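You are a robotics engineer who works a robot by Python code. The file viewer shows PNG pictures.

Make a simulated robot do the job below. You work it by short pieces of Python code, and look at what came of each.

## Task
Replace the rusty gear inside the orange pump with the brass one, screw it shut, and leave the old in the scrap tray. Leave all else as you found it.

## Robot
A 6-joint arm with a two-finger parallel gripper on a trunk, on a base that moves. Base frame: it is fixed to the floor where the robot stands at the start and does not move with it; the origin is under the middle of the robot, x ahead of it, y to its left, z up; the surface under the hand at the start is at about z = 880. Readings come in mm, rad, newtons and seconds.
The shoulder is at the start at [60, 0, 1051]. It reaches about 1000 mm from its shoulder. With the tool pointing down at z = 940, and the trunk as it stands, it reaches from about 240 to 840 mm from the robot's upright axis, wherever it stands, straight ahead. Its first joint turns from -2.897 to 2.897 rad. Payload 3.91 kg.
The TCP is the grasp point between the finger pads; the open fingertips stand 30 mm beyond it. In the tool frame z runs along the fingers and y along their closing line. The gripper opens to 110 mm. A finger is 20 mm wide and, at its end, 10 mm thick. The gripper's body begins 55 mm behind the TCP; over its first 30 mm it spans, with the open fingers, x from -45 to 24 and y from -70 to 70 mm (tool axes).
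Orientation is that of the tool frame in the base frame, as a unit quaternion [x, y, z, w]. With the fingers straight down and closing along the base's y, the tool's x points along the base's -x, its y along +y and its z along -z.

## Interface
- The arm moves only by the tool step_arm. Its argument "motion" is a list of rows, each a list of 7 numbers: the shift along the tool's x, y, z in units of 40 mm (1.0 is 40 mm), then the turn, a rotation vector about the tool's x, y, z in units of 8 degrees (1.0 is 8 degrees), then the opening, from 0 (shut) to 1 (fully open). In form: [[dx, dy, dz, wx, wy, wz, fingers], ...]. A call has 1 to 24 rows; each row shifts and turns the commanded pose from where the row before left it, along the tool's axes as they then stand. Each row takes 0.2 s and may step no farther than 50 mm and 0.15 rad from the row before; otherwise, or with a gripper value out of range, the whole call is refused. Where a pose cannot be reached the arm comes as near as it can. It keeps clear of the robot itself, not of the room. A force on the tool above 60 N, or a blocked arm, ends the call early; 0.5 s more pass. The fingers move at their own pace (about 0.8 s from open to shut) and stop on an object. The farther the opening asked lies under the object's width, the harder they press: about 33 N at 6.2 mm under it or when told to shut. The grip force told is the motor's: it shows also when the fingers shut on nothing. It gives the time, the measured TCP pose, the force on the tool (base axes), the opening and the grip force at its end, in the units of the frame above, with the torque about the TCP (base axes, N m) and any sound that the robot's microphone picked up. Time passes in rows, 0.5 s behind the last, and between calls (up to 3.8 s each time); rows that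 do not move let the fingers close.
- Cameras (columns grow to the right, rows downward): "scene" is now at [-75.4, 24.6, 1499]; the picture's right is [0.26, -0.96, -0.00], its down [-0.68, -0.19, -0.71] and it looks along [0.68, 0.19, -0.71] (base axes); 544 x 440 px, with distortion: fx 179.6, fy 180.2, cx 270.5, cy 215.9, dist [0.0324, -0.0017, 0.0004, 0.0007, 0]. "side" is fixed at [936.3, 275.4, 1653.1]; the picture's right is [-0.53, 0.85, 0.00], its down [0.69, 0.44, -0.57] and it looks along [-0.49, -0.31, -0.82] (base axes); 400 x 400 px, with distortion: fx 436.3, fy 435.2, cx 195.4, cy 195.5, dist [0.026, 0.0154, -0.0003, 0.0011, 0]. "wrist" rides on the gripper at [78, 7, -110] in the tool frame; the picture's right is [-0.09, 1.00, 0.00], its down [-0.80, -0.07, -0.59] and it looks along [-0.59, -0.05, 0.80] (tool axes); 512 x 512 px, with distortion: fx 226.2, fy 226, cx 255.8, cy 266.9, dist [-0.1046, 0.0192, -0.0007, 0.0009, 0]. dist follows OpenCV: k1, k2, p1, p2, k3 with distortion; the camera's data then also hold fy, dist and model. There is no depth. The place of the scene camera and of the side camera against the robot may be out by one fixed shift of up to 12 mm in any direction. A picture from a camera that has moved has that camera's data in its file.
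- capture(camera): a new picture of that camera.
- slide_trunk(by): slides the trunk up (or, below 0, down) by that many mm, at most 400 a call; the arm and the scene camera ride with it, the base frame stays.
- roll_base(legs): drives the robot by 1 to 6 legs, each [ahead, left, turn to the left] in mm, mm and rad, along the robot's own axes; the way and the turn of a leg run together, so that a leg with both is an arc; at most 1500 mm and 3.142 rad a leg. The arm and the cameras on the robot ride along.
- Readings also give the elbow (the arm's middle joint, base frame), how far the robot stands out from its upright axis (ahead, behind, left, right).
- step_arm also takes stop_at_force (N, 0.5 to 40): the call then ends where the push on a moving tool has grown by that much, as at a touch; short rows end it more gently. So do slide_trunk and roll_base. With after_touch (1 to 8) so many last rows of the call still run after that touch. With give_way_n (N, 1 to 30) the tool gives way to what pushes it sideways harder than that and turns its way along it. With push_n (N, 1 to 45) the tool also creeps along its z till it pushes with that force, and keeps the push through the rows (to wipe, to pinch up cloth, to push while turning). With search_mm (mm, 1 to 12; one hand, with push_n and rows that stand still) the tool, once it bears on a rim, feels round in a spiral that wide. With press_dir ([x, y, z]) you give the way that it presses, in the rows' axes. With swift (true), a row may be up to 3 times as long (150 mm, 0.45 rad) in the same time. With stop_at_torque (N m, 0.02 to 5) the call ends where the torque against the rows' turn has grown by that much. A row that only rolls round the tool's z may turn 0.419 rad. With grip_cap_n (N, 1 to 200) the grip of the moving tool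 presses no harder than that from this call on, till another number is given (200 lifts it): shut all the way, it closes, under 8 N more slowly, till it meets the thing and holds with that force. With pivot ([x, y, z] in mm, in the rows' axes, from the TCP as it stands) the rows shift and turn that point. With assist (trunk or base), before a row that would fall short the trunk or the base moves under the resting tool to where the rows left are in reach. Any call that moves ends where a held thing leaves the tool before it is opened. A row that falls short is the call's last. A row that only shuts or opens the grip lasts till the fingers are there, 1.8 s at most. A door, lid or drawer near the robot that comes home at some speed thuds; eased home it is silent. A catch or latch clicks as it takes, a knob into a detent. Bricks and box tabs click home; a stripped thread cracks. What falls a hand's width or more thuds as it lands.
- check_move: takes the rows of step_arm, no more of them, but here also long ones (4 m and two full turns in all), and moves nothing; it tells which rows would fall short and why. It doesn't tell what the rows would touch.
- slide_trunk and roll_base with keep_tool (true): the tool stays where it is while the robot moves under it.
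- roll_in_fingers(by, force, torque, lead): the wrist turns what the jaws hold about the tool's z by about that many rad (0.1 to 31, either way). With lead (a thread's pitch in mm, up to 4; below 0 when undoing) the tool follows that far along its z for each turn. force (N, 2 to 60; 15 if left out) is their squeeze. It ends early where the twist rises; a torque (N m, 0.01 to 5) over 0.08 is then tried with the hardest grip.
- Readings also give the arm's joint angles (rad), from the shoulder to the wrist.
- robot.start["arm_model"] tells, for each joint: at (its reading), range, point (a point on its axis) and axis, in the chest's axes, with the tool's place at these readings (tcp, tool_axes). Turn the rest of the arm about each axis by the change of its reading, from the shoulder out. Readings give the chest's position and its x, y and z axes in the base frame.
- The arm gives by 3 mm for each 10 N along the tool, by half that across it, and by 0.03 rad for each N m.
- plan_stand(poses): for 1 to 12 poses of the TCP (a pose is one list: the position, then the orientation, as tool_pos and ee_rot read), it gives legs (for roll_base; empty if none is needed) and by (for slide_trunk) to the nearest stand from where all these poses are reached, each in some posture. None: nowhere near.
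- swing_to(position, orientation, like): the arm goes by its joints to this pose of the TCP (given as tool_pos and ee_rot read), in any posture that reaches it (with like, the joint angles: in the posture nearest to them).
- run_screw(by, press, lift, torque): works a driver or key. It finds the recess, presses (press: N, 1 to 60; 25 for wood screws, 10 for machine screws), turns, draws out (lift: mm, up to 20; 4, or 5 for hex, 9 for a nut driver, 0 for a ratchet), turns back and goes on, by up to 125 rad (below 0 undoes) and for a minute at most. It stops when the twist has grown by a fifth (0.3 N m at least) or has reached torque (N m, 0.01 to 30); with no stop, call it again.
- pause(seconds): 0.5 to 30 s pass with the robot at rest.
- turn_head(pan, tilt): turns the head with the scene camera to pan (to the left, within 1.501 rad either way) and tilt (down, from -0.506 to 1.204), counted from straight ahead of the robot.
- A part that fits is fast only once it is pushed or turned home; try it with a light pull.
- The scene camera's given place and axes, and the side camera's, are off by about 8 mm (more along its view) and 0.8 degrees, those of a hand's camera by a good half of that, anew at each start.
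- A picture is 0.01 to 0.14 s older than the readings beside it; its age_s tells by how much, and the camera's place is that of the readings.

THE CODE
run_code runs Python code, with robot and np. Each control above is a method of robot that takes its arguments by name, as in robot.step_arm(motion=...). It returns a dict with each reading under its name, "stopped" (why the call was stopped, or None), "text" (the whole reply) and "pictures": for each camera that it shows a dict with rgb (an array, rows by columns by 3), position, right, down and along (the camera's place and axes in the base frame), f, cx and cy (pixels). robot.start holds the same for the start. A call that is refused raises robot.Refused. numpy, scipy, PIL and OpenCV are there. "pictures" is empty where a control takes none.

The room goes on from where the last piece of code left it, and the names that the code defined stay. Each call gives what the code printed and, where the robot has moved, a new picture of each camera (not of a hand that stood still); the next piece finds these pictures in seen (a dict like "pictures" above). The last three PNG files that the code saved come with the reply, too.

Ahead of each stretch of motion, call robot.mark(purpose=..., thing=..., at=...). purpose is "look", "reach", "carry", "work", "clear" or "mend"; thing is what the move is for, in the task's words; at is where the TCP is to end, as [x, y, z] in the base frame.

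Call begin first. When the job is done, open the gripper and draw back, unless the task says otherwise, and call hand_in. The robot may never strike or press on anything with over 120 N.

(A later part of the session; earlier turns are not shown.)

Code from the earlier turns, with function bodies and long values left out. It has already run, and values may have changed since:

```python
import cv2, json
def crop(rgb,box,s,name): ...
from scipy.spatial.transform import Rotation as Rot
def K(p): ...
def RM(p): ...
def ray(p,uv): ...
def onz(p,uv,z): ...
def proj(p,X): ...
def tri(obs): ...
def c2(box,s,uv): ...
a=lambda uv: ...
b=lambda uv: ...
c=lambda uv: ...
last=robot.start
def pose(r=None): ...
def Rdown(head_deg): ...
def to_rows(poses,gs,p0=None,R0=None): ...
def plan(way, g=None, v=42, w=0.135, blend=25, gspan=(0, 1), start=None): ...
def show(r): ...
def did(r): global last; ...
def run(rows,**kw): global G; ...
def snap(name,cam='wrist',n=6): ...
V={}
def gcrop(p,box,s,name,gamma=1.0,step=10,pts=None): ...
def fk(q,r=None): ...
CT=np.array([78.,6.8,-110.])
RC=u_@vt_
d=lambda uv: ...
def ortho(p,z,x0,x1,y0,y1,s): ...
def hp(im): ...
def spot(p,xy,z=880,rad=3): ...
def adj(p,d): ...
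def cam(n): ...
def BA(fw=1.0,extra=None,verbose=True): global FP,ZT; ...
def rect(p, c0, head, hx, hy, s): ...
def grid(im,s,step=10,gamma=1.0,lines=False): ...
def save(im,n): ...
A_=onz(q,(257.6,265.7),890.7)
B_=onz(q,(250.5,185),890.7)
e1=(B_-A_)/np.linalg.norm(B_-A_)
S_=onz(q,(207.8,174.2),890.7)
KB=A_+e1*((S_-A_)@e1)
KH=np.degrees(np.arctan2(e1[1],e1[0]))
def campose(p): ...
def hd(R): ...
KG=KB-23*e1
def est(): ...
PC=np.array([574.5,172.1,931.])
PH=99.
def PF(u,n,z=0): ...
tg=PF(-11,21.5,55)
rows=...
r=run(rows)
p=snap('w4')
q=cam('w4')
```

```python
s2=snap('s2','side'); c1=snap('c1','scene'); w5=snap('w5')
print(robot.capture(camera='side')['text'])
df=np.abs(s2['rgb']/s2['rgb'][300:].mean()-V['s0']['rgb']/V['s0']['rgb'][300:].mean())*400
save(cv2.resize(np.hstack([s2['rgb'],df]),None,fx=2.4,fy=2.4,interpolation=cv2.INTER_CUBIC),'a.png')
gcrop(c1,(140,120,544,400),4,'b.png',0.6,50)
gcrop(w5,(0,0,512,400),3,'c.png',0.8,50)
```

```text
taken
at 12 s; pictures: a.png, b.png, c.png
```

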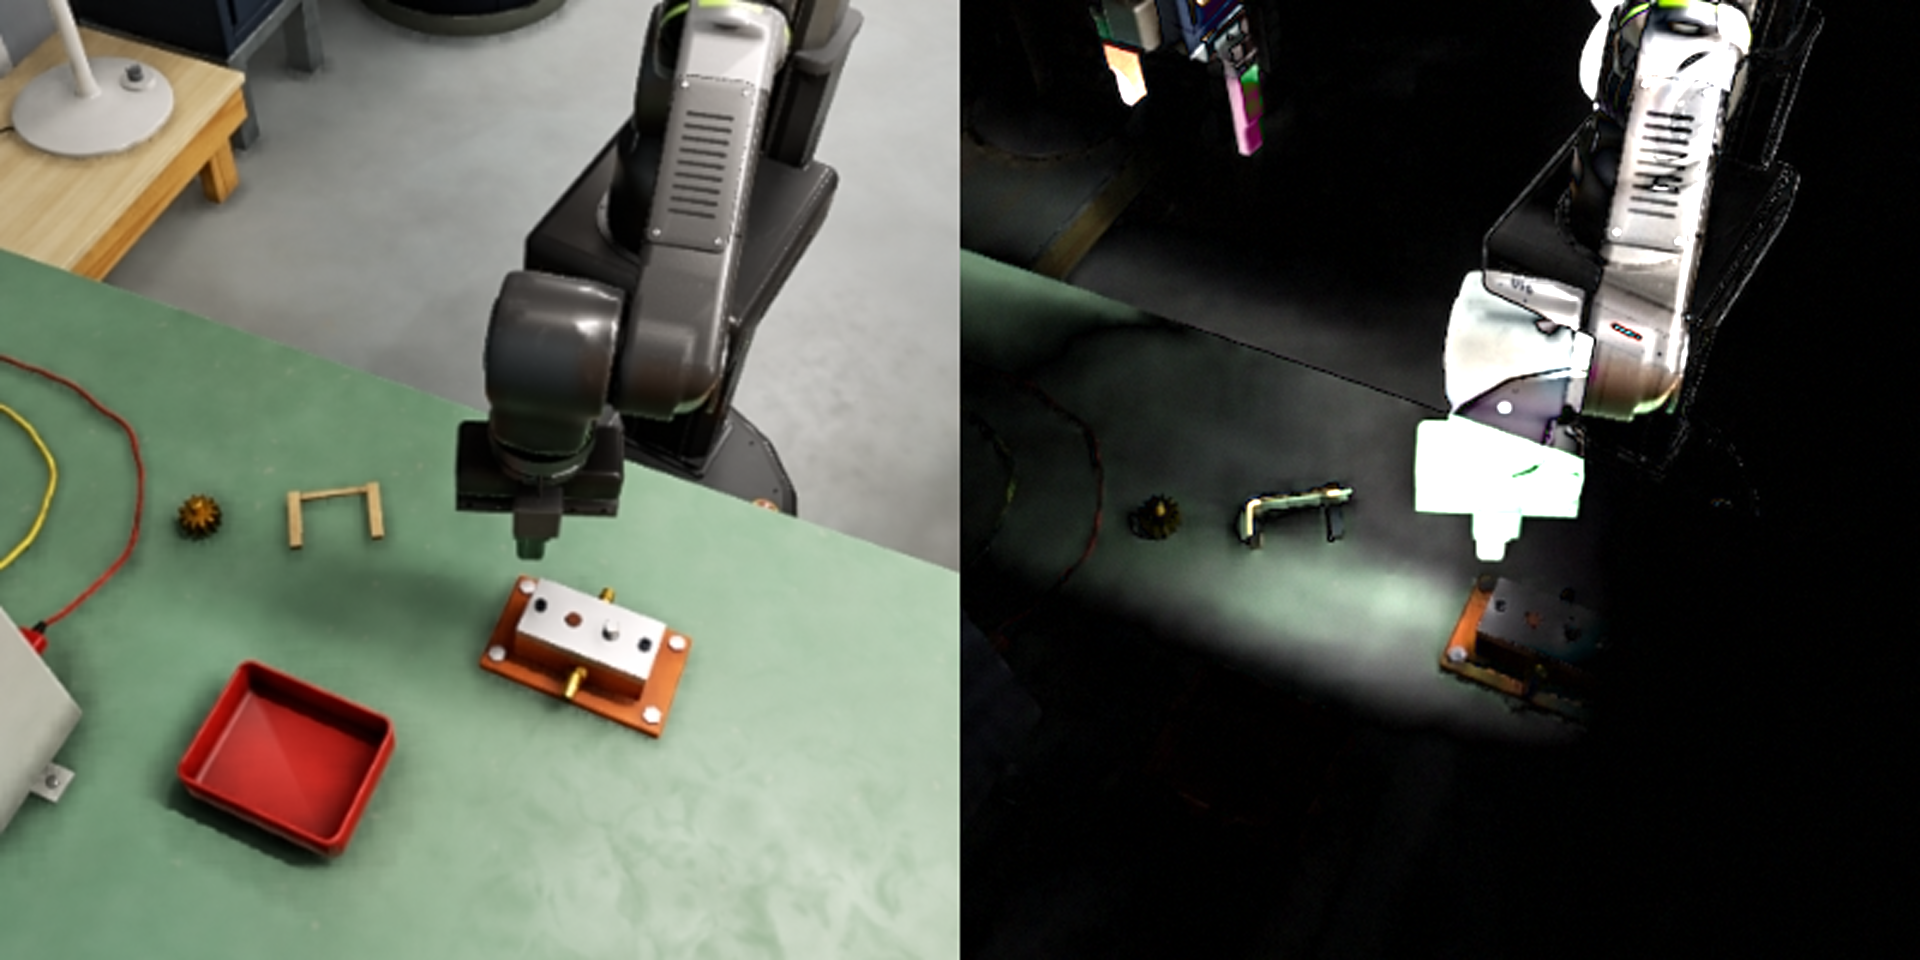

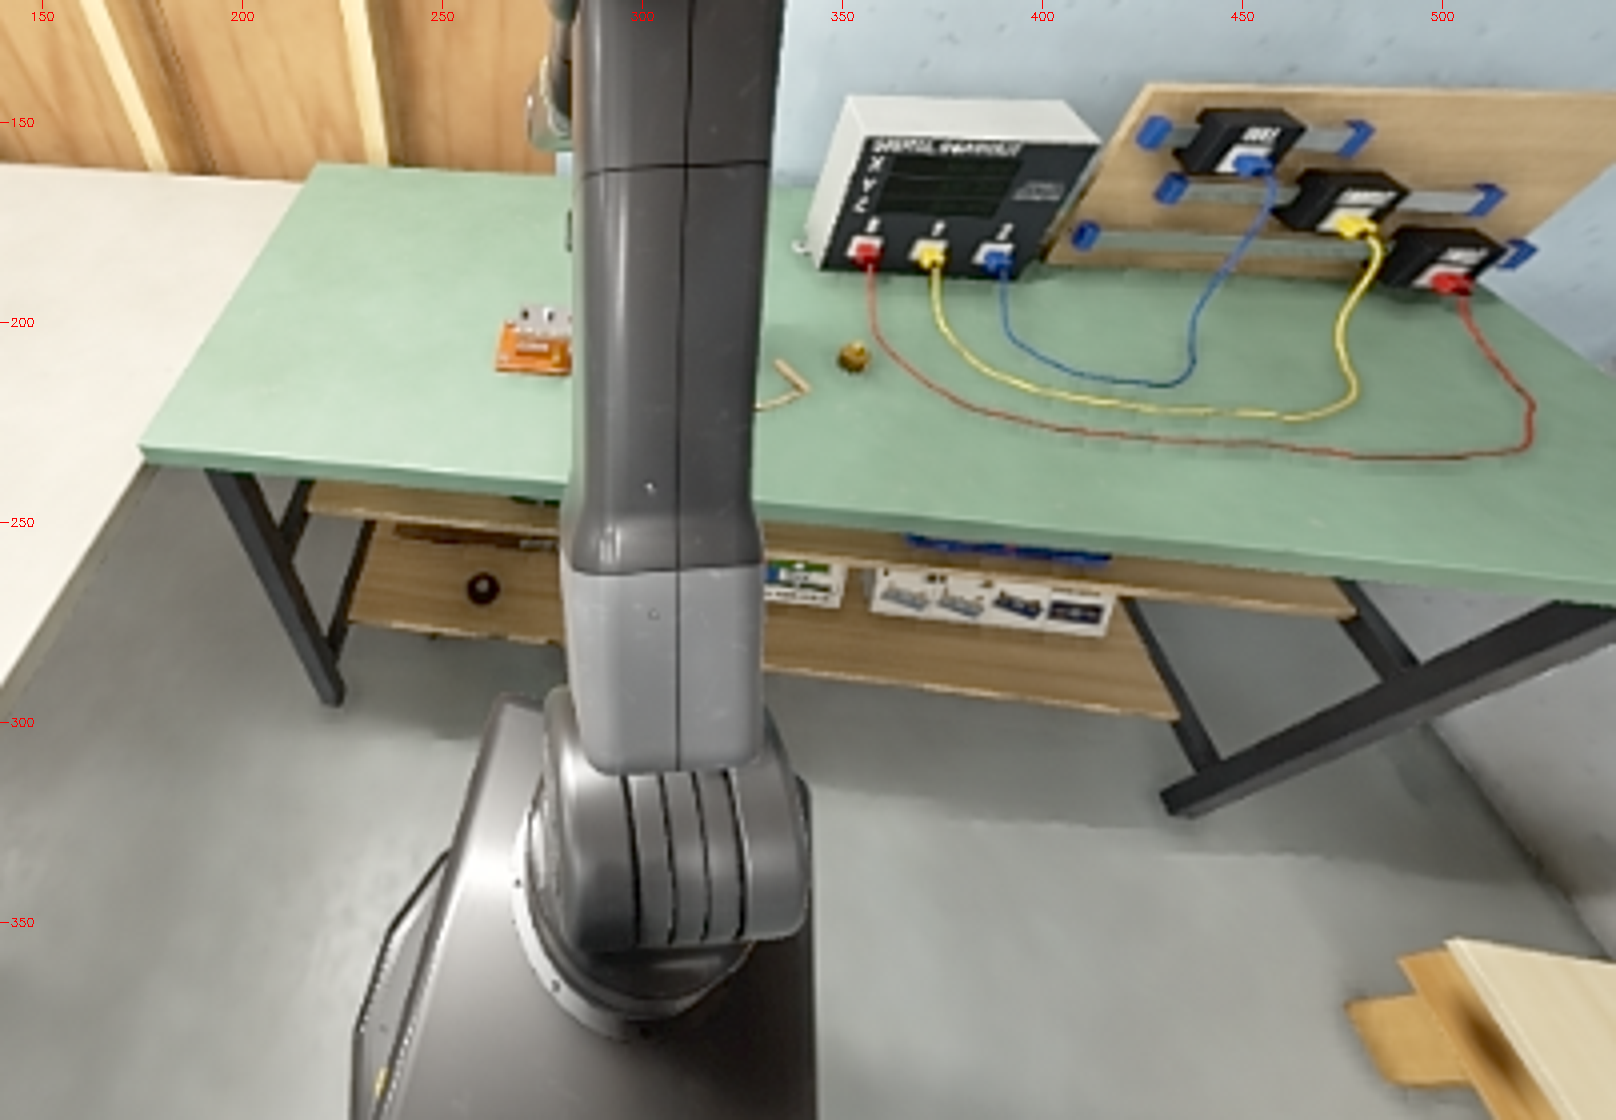

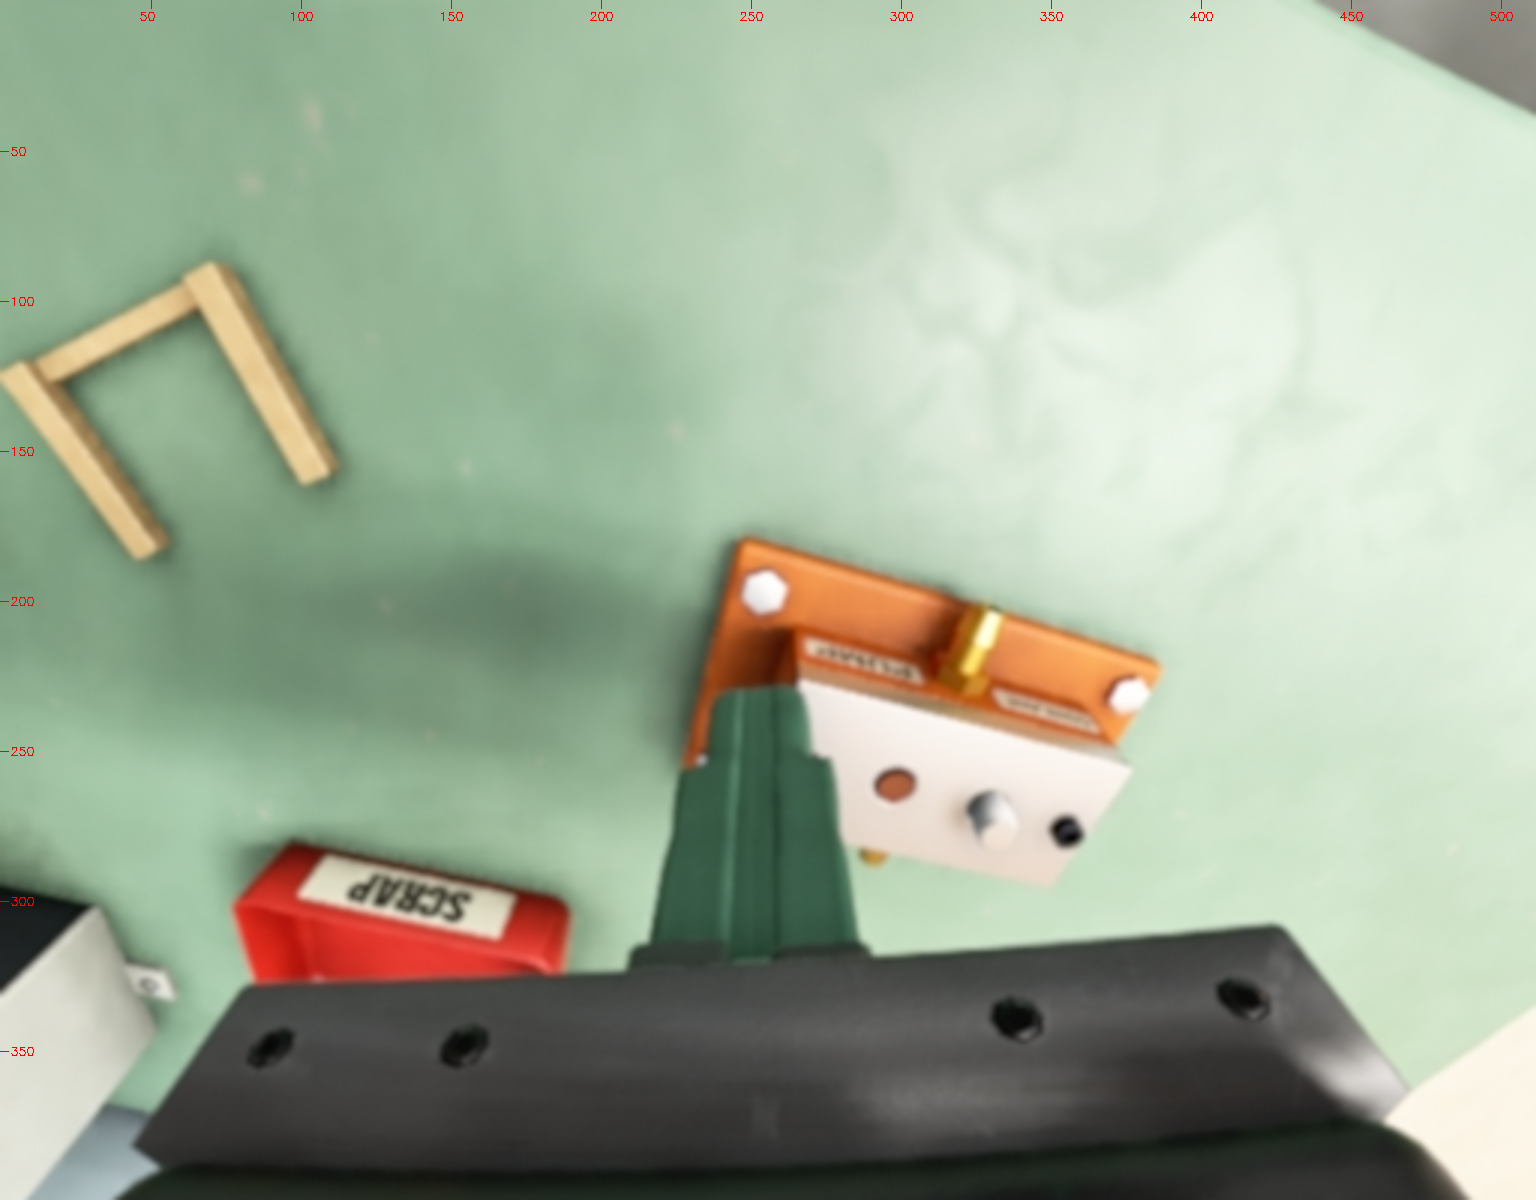

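```python
print(last['text']); print(last['pictures'].keys(), {k:v for k,v in last.items() if k not in('pictures','text')})
df=np.abs(c1['rgb']/c1['rgb'][:,:200].mean()-V['c0']['rgb']/V['c0']['rgb'][:,:200].mean())*700
save(cv2.resize(np.hstack([c1['rgb'],df]),None,fx=1.8,fy=1.8,interpolation=cv2.INTER_CUBIC),'a.png')
ims=[]
for k,ref in(('side',s2),('wrist',w5),('scene',c1)):
    if k in last['pictures']:
        im=last['pictures'][k]['rgb'].astype(float); dd=np.abs(im/im.mean()-ref['rgb']/ref['rgb'].mean())*700
        o=np.zeros((1024,im.shape[1],3)); o[:im.shape[0]]=im; o[512:512+im.shape[0]]=dd; ims.append(o)
save(np.hstack(ims),'b.png')
gcrop(s2,(170,60,350,250),6,'c.png',0.45,20)
```

```text
time: 11.3
tool_pos: [559.4, 104.8, 993.5]
ee_rot: [-0.253, 0.968, -0.001, -0.003]
contact_force: [-0.1, -0.2, 0.6]
moment: [-0.02, 0.03, 0.02]
finger_gap: 0.0
grasp_force: 24.5
joint angles: [-0.335, 0.646, 0.0, 1.452, 0.0, 1.045, -0.175]
elbow: [265.8, 68.9, 1423.5]
joints allow a turn about the tool's z of: [3.142, -2.793]
trunk travel left (down, up): [-466.0, 74.0]
robot x, y, heading: [-1.0, -2.4, 0.001]
stands out: [608.0, 280.0, 280.0, 280.0]
chest position: [0.8, 1.1, 1050.1]
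chest axes: [[1.0, 0.0, -0.0012], [0.0, 1.0, -0.0005], [0.0012, 0.0005, 1.0]]
head pan, tilt: [0.267, 0.787]
stopped in row 15: the held thing left the tool; the commanded pose is now the measured one
dict_keys([]) {'stopped': 'stopped in row 15: the held thing left the tool; the commanded pose is now the measured one', 'time': 11.3, 'tool_pos': [559.4, 104.8, 993.5], 'ee_rot': [-0.253, 0.968, -0.001, -0.003], 'contact_force': [-0.1, -0.2, 0.6], 'moment': [-0.02, 0.03, 0.02], 'finger_gap': 0.0, 'grasp_force': 24.5, 'joint angles': [-0.335, 0.646, 0.0, 1.452, 0.0, 1.045, -0.175], 'elbow': [265.8, 68.9, 1423.5], "joints allow a turn about the tool's z of": [3.142, -2.793], 'trunk travel left (down, up)': [-466.0, 74.0], 'robot x, y, heading': [-1.0, -2.4, 0.001], 'stands out': [608.0, 280.0, 280.0, 280.0], 'chest position': [0.8, 1.1, 1050.1], 'chest axes': [[1.0, 0.0, -0.0012], [0.0, 1.0, -0.0005], [0.0012, 0.0005, 1.0]], 'head pan, tilt': [0.267, 0.787], 'stopped in row 15': 'the held thing left the tool; the commanded pose is now the measured one'}
Traceback (most recent call last):
  File "code14", line 10, in <module>
    save(np.hstack(ims),'b.png')
         ~~~~~~~~~^^^^^
ValueError: need at least one array to concatenate
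at 12 s; pictures: a.png
```

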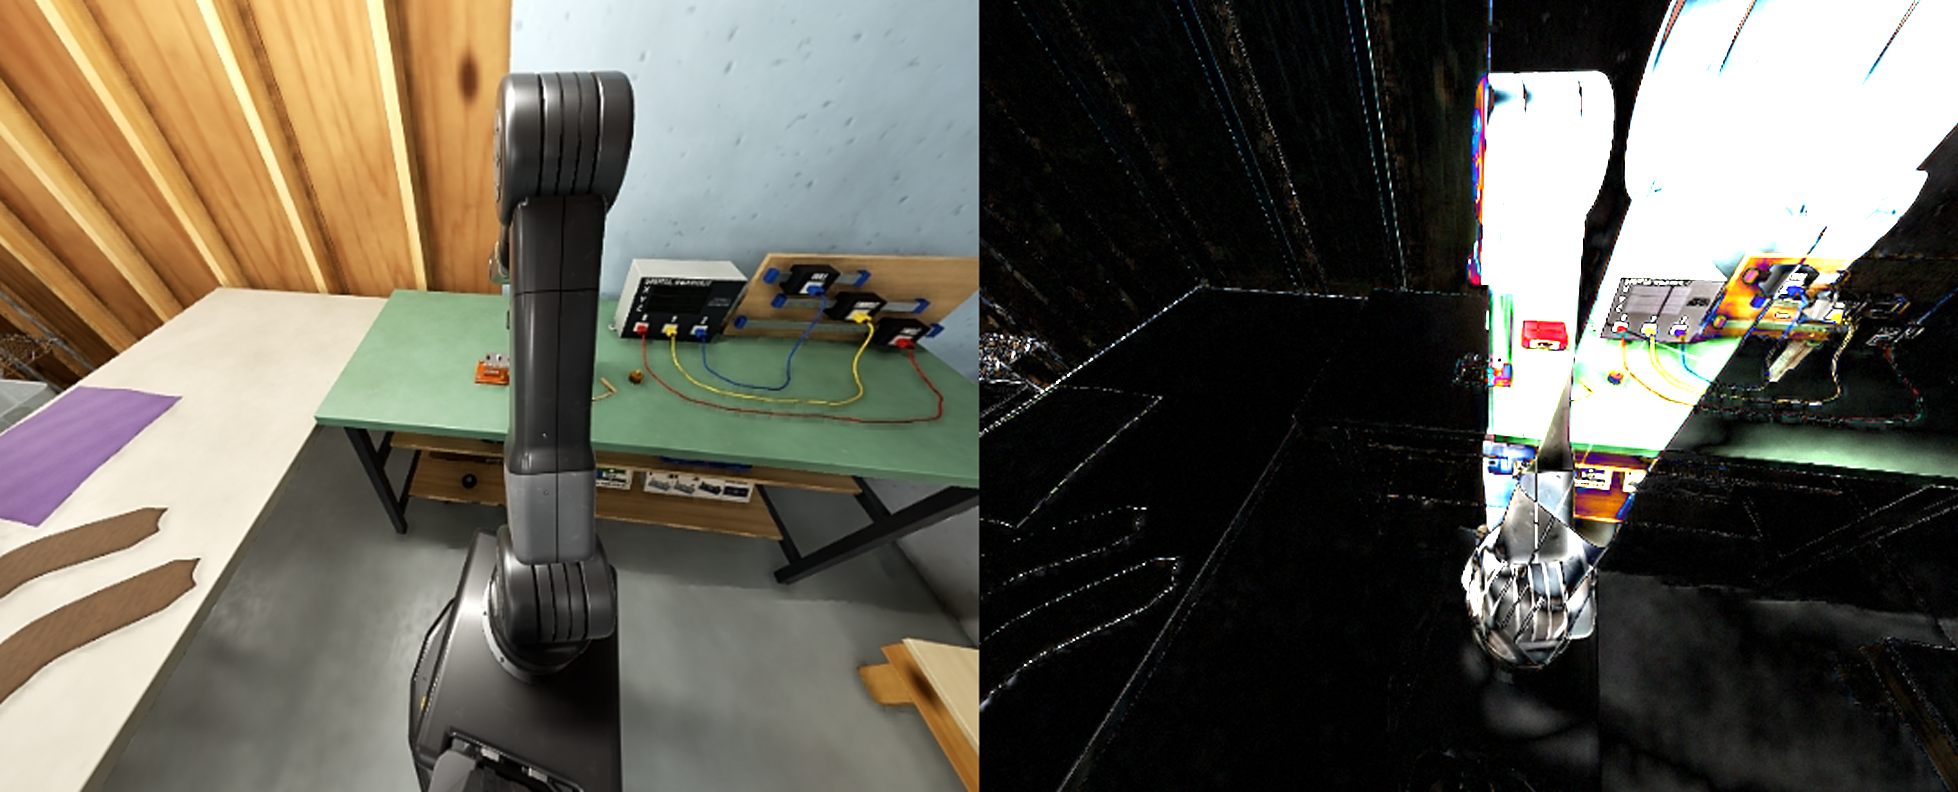

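```python
r=did(robot.pause(seconds=0.5))
s3=snap('s3','side',10)
gcrop(s3,(170,130,350,260),8,'a.png',0.45,20)
df=np.abs(s3['rgb']/s3['rgb'][300:,200:].mean()-V['s0']['rgb']/V['s0']['rgb'][300:,200:].mean())*2000
save(cv2.resize(np.hstack([255*(s3['rgb']/255)**.5,df]),None,fx=2.4,fy=2.4,interpolation=cv2.INTER_CUBIC),'b.png')
gcrop(snap('w6'),(0,0,512,512),2,'c.png',0.5,50)
```

```text
t 12.4 pos [559.3 104.9 993.6] head -150.6 z [-0.005, -0.003, -1.0] F [-0.4, 0.7, -0.4] M [-0.01, -0.02, -0.02] gap 0.0 grip 24.6 q [-0.335, 0.646, 0.0, 1.452, 0.0, 1.045, -0.176] stopped None
   > mean force: [0.0, 0.01, 0.06]
at 12 s; pictures: scene, wrist, side, a.png, b.png, c.png
```

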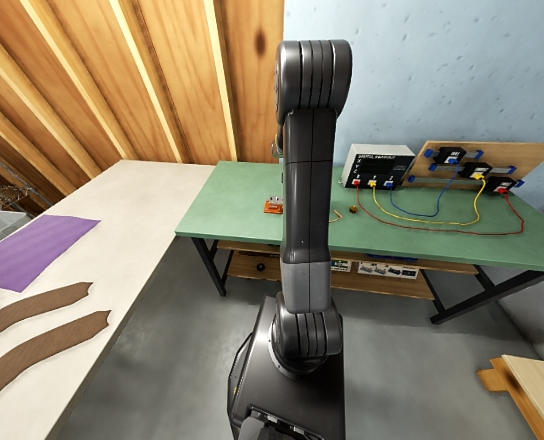

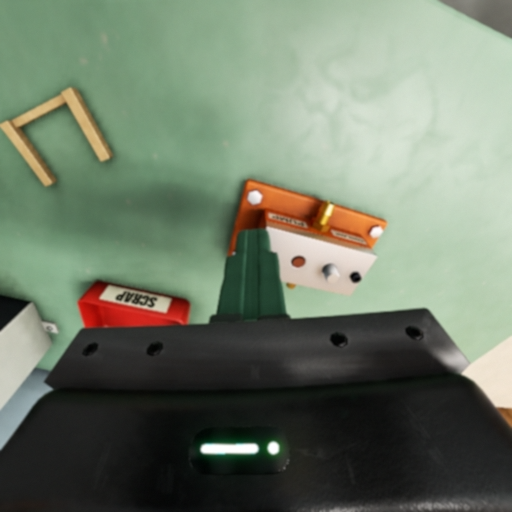

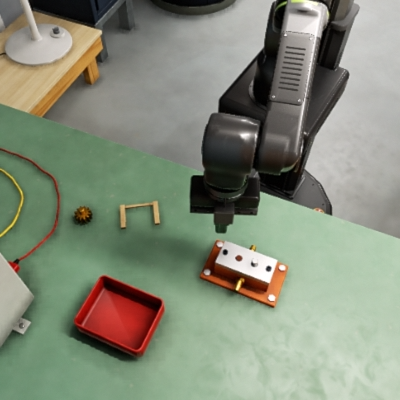

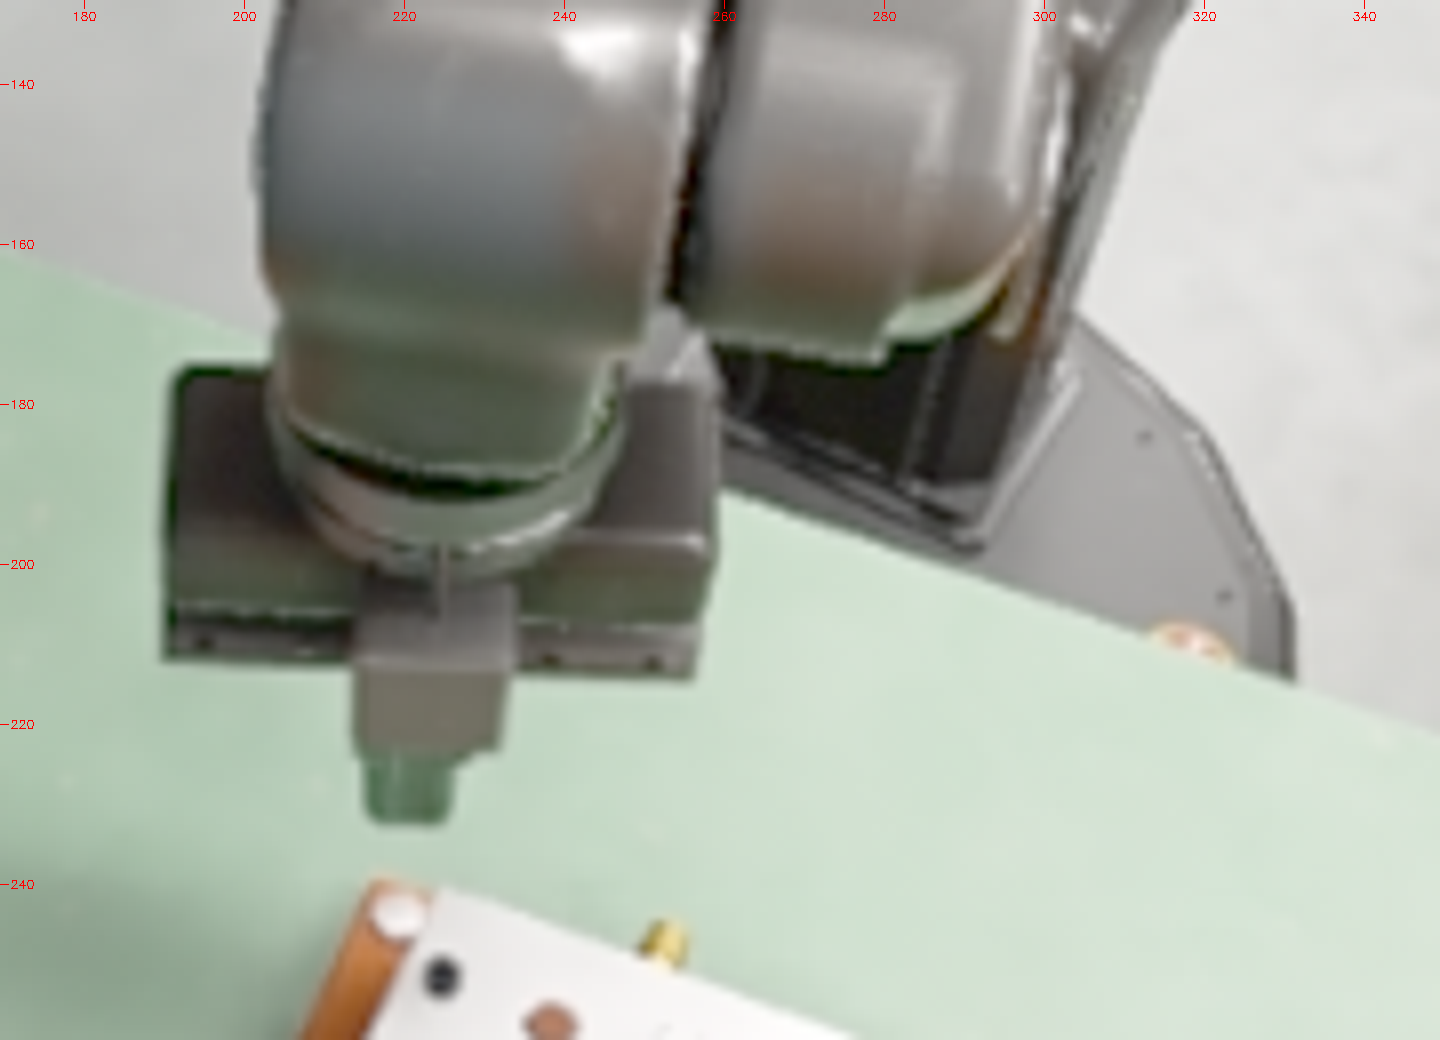

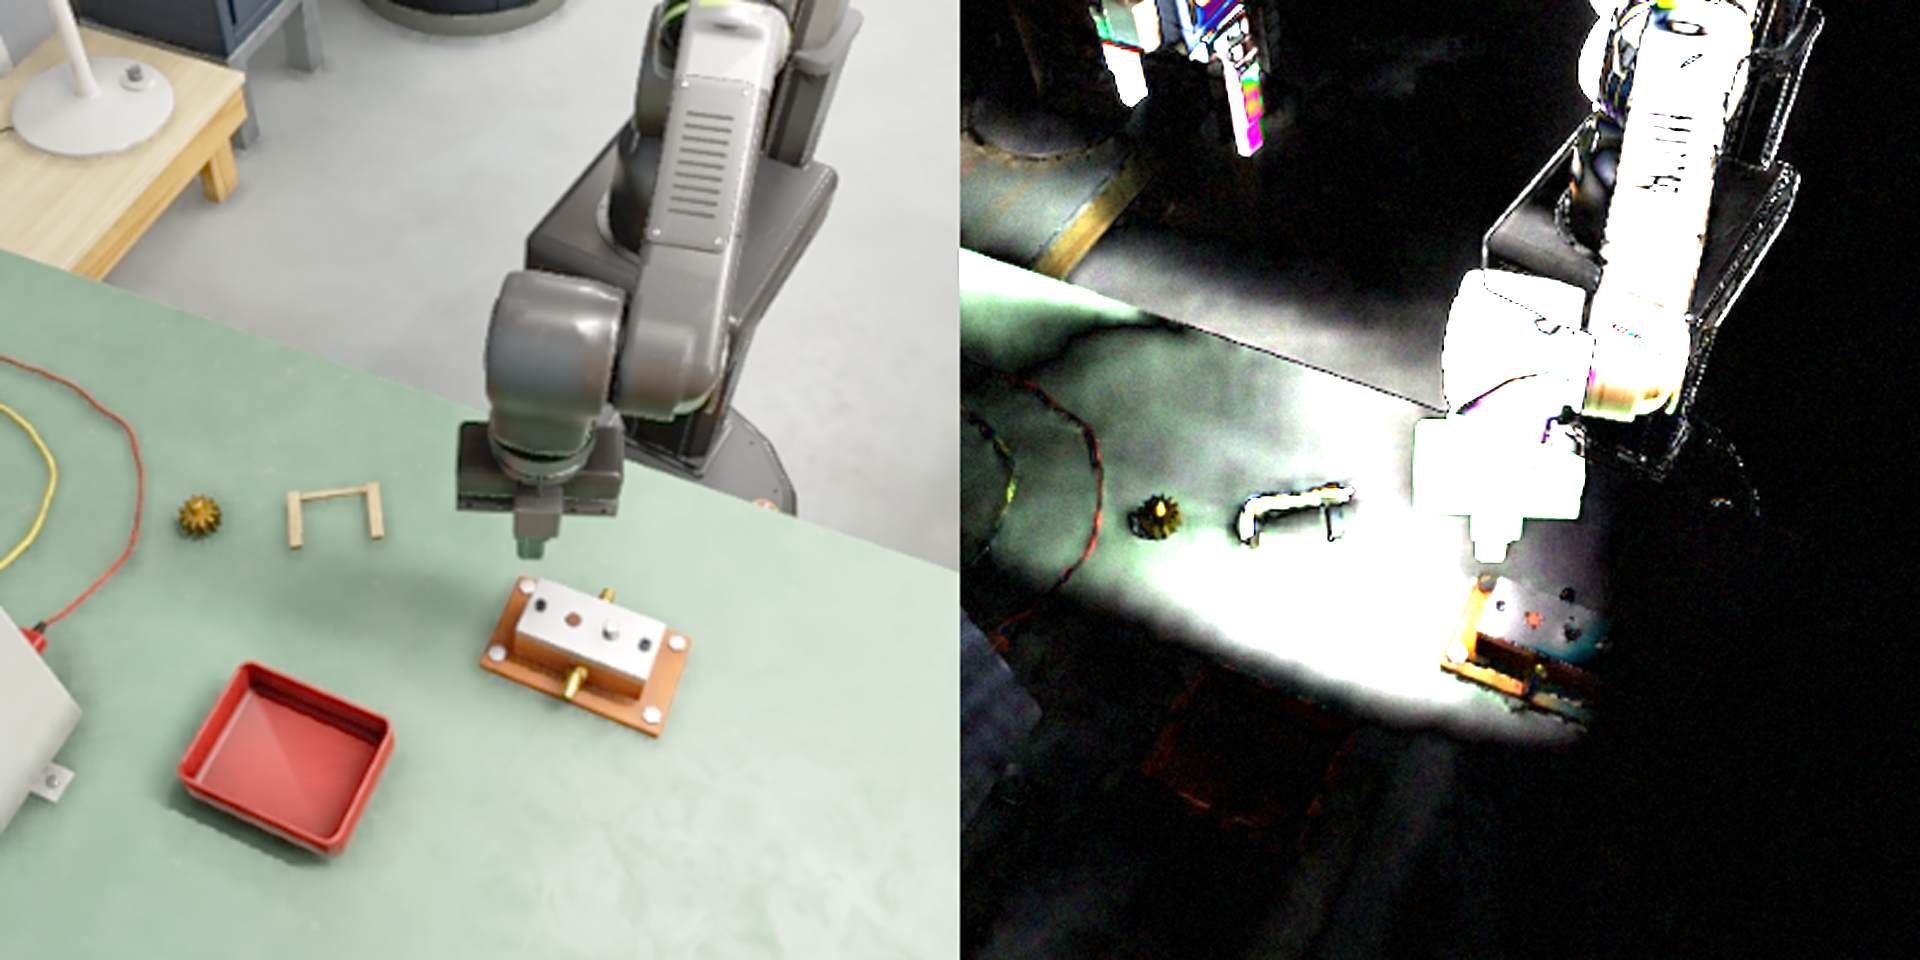

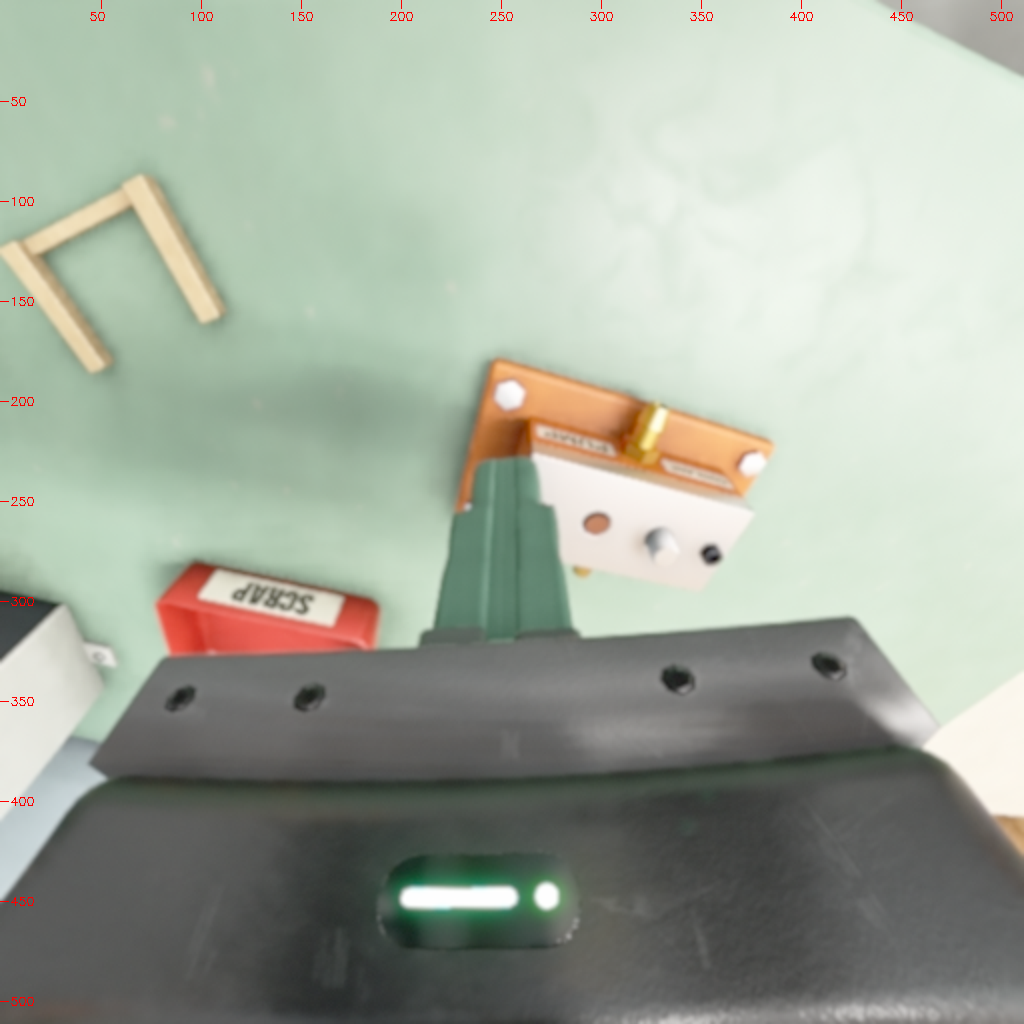

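```python
ims=[ortho(cam(n),880,300,1250,-700,800,0.6) for n in('s3','c1','w6','c0')]
im=np.vstack([np.hstack(ims[:2]),np.hstack(ims[2:])]); save(im,'a.png')
```

```text
at 12 s; pictures: a.png
```

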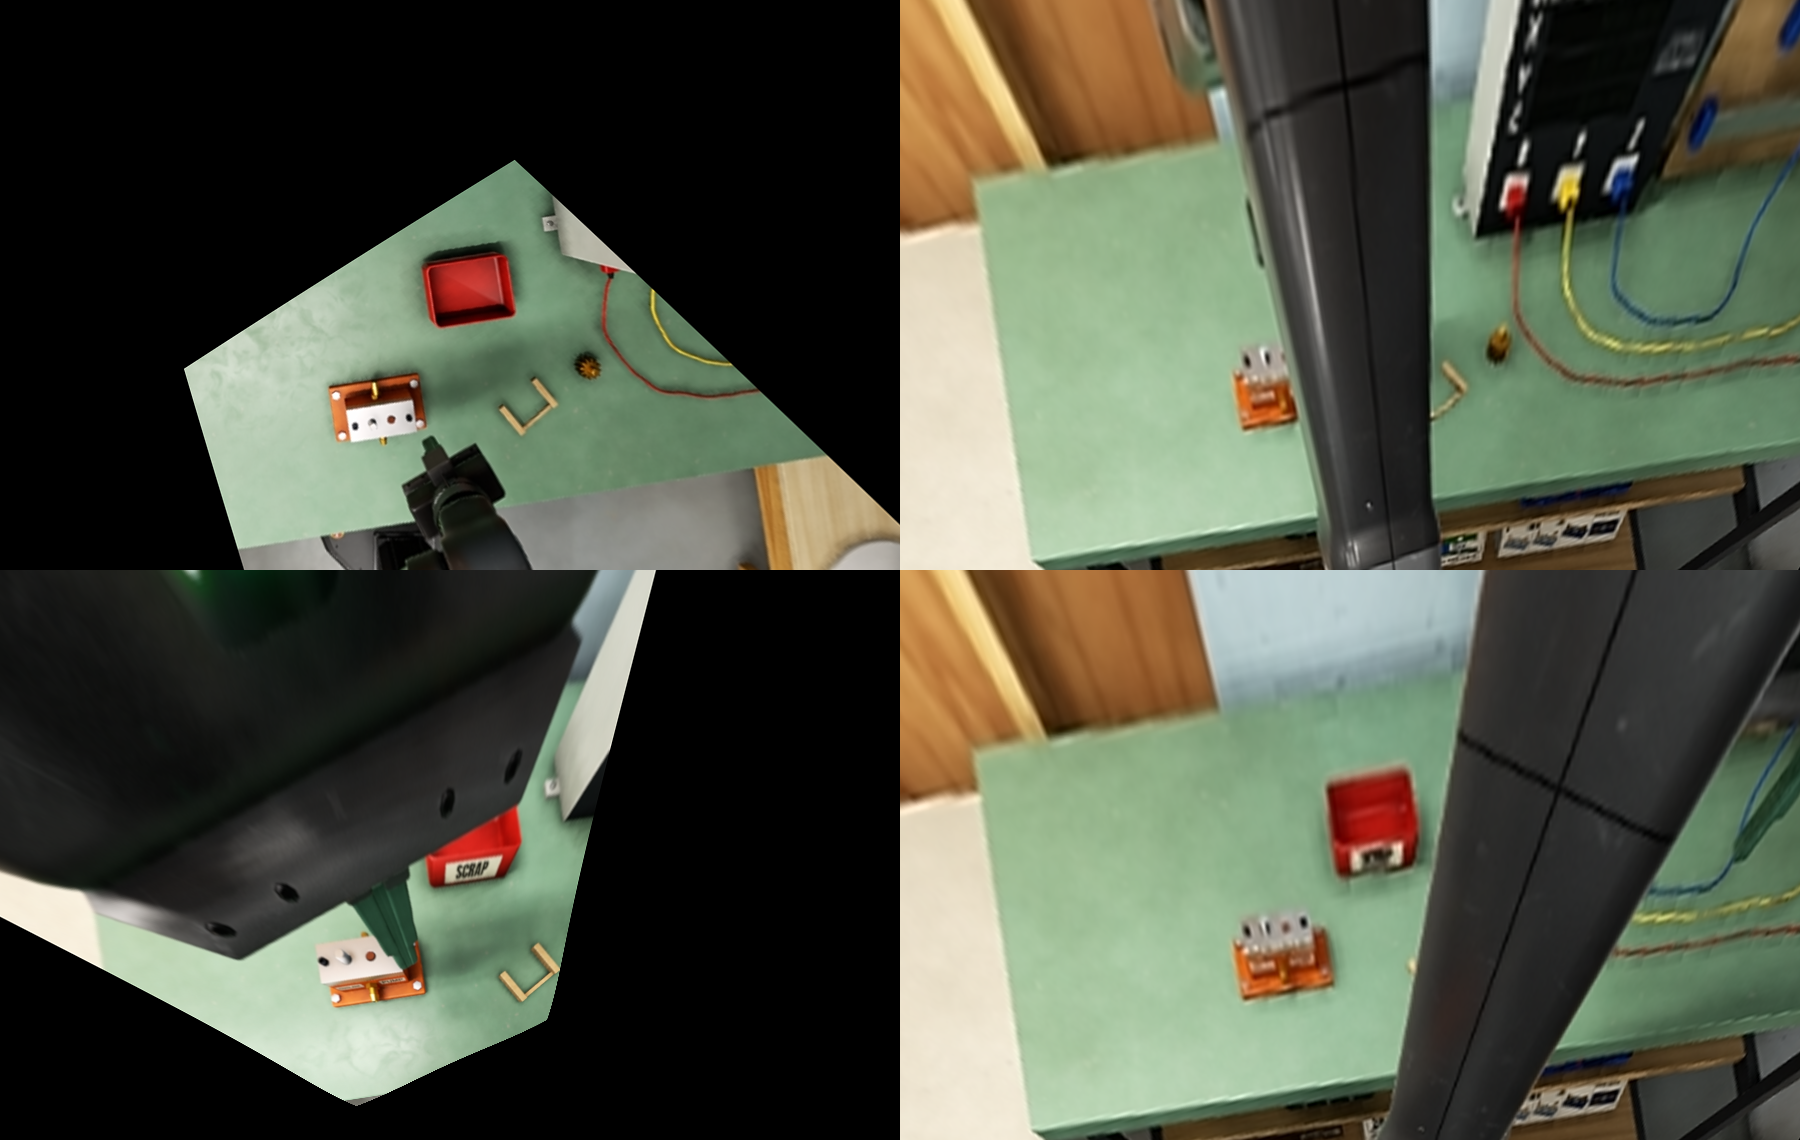

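```python
tg=np.array([423.5,-262,1151.5])
robot.mark(purpose='mend',thing='hex key',at=tg.tolist())
r=run(plan([(tg,Rdown(180))],g=0.6,start=est()))
w7=snap('w7'); c2_=snap('c2','scene'); s4=snap('s4','side')
def dif(p,q,k=900): return np.abs(p['rgb']/np.median(p['rgb'])-q['rgb']/np.median(q['rgb']))*k
save(cv2.resize(np.hstack([255*(c2_['rgb']/255)**.7,dif(c2_,V['c0'])]),None,fx=1.8,fy=1.8,interpolation=cv2.INTER_CUBIC),'a.png')
save(cv2.resize(np.hstack([255*(w7['rgb']/255)**.7,dif(w7,V['w0'],500)]),None,fx=1.8,fy=1.8,interpolation=cv2.INTER_CUBIC),'b.png')
```

```text
t 16.0 pos [ 422.8 -261.4 1150.3] head -180.0 z [-0.002, 0.004, -1.0] F [0.0, 0.6, -0.5] M [-0.01, 0.01, 0.0] gap 66.2 grip 0.1 q [0.48, 0.346, 0.0, 1.415, 0.003, 1.384, -0.48] stopped None
   > joints allow a turn about the tool's z of: [3.491, -2.443]
at 16 s; pictures: scene, wrist, side, a.png, b.png
```

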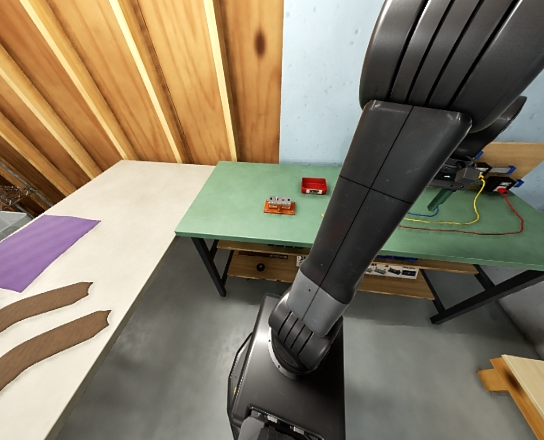

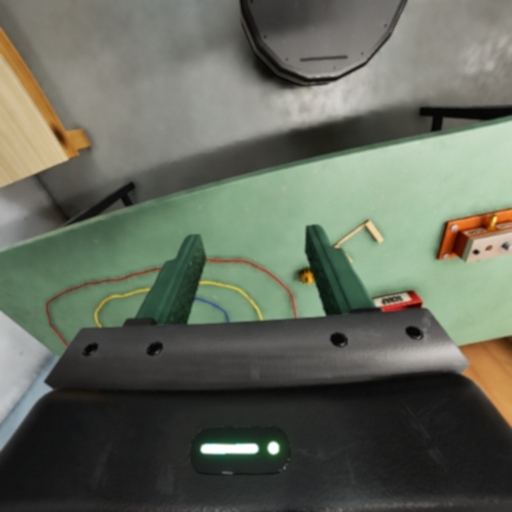

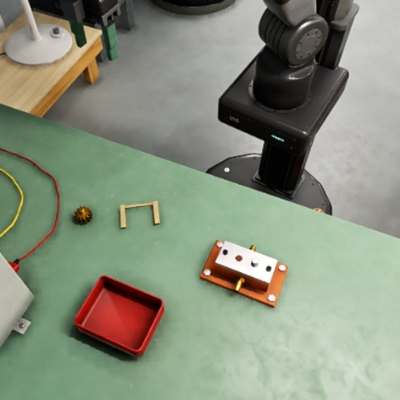

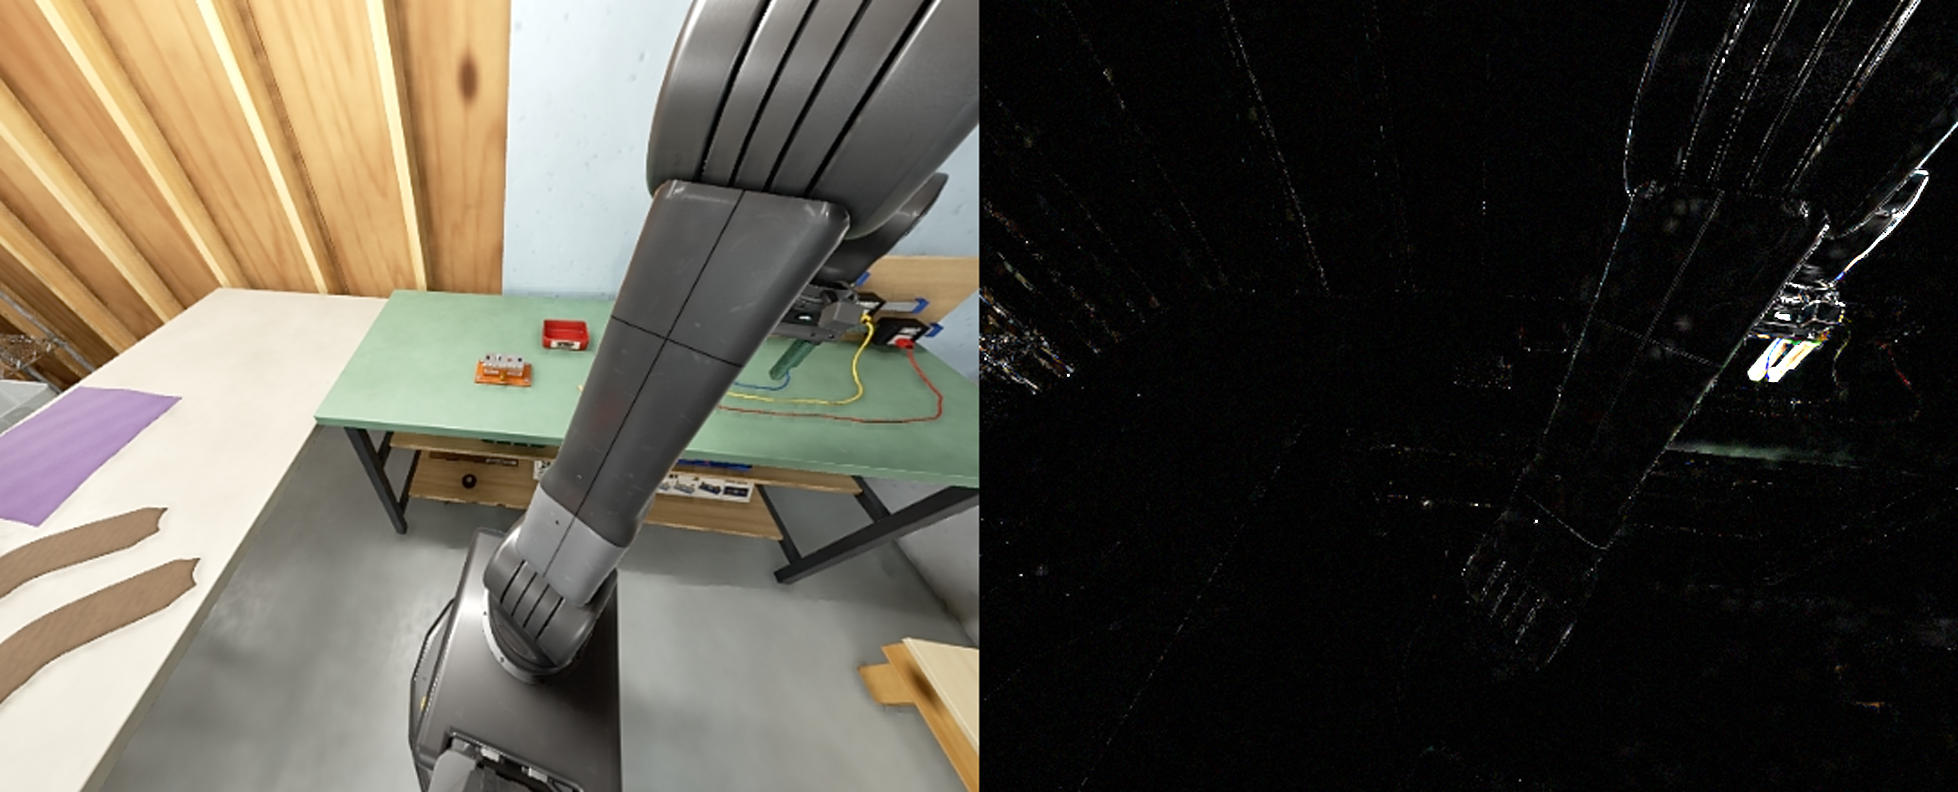

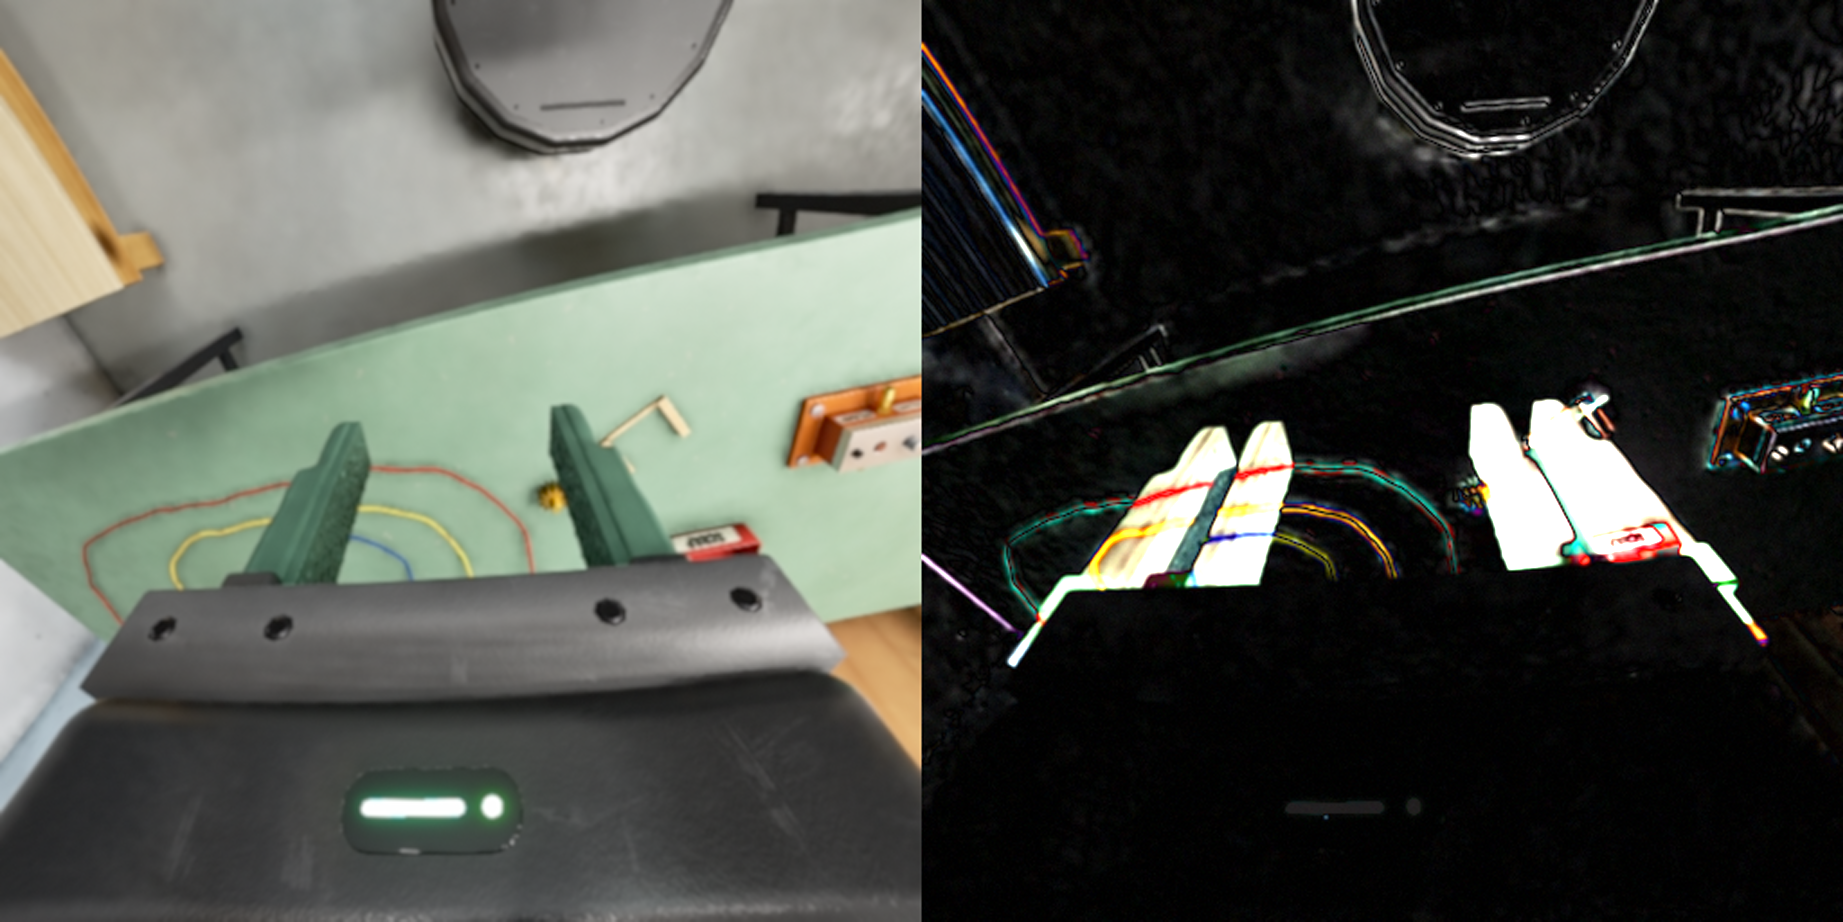

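```python
save(cv2.resize(np.hstack([255*(s4['rgb']/255)**.6,dif(s4,V['s0'],1500)]),None,fx=2.4,fy=2.4,interpolation=cv2.INTER_CUBIC),'a.png')
mix=dict(c2_); m=c2_['rgb'].copy(); m[:,331:]=c1['rgb'][:,331:]; mix['rgb']=m
gcrop(mix,(165,215,544,335),5,'b.png',0.6,20)
qc=cam('c2'); qw=cam('w7')
print('edge',onz(qc,(175,231),880),onz(qc,(540,266),880),onz(qw,(0,250),880),onz(qw,(510,119),880))
print('left foot',tri([(qc,(223,296)),(qw,(421,111))]),'right foot',tri([(qc,(433,323)),(qw,(133,184))]))
gcrop(w7,(0,0,512,260),3,'c.png',0.5,50)
```

```text
edge [315.64 573.56 880.  ] [ 529.92 -822.8   880.  ] [ 524.23 -823.69  880.  ] [377.93 132.86 880.  ]
left foot (array([394.28, 565.06, -21.13]), [9.48, 9.48]) right foot (array([ 622.45, -973.31,   10.12]), [19.79, 19.79])
at 16 s; pictures: a.png, b.png, c.png
```

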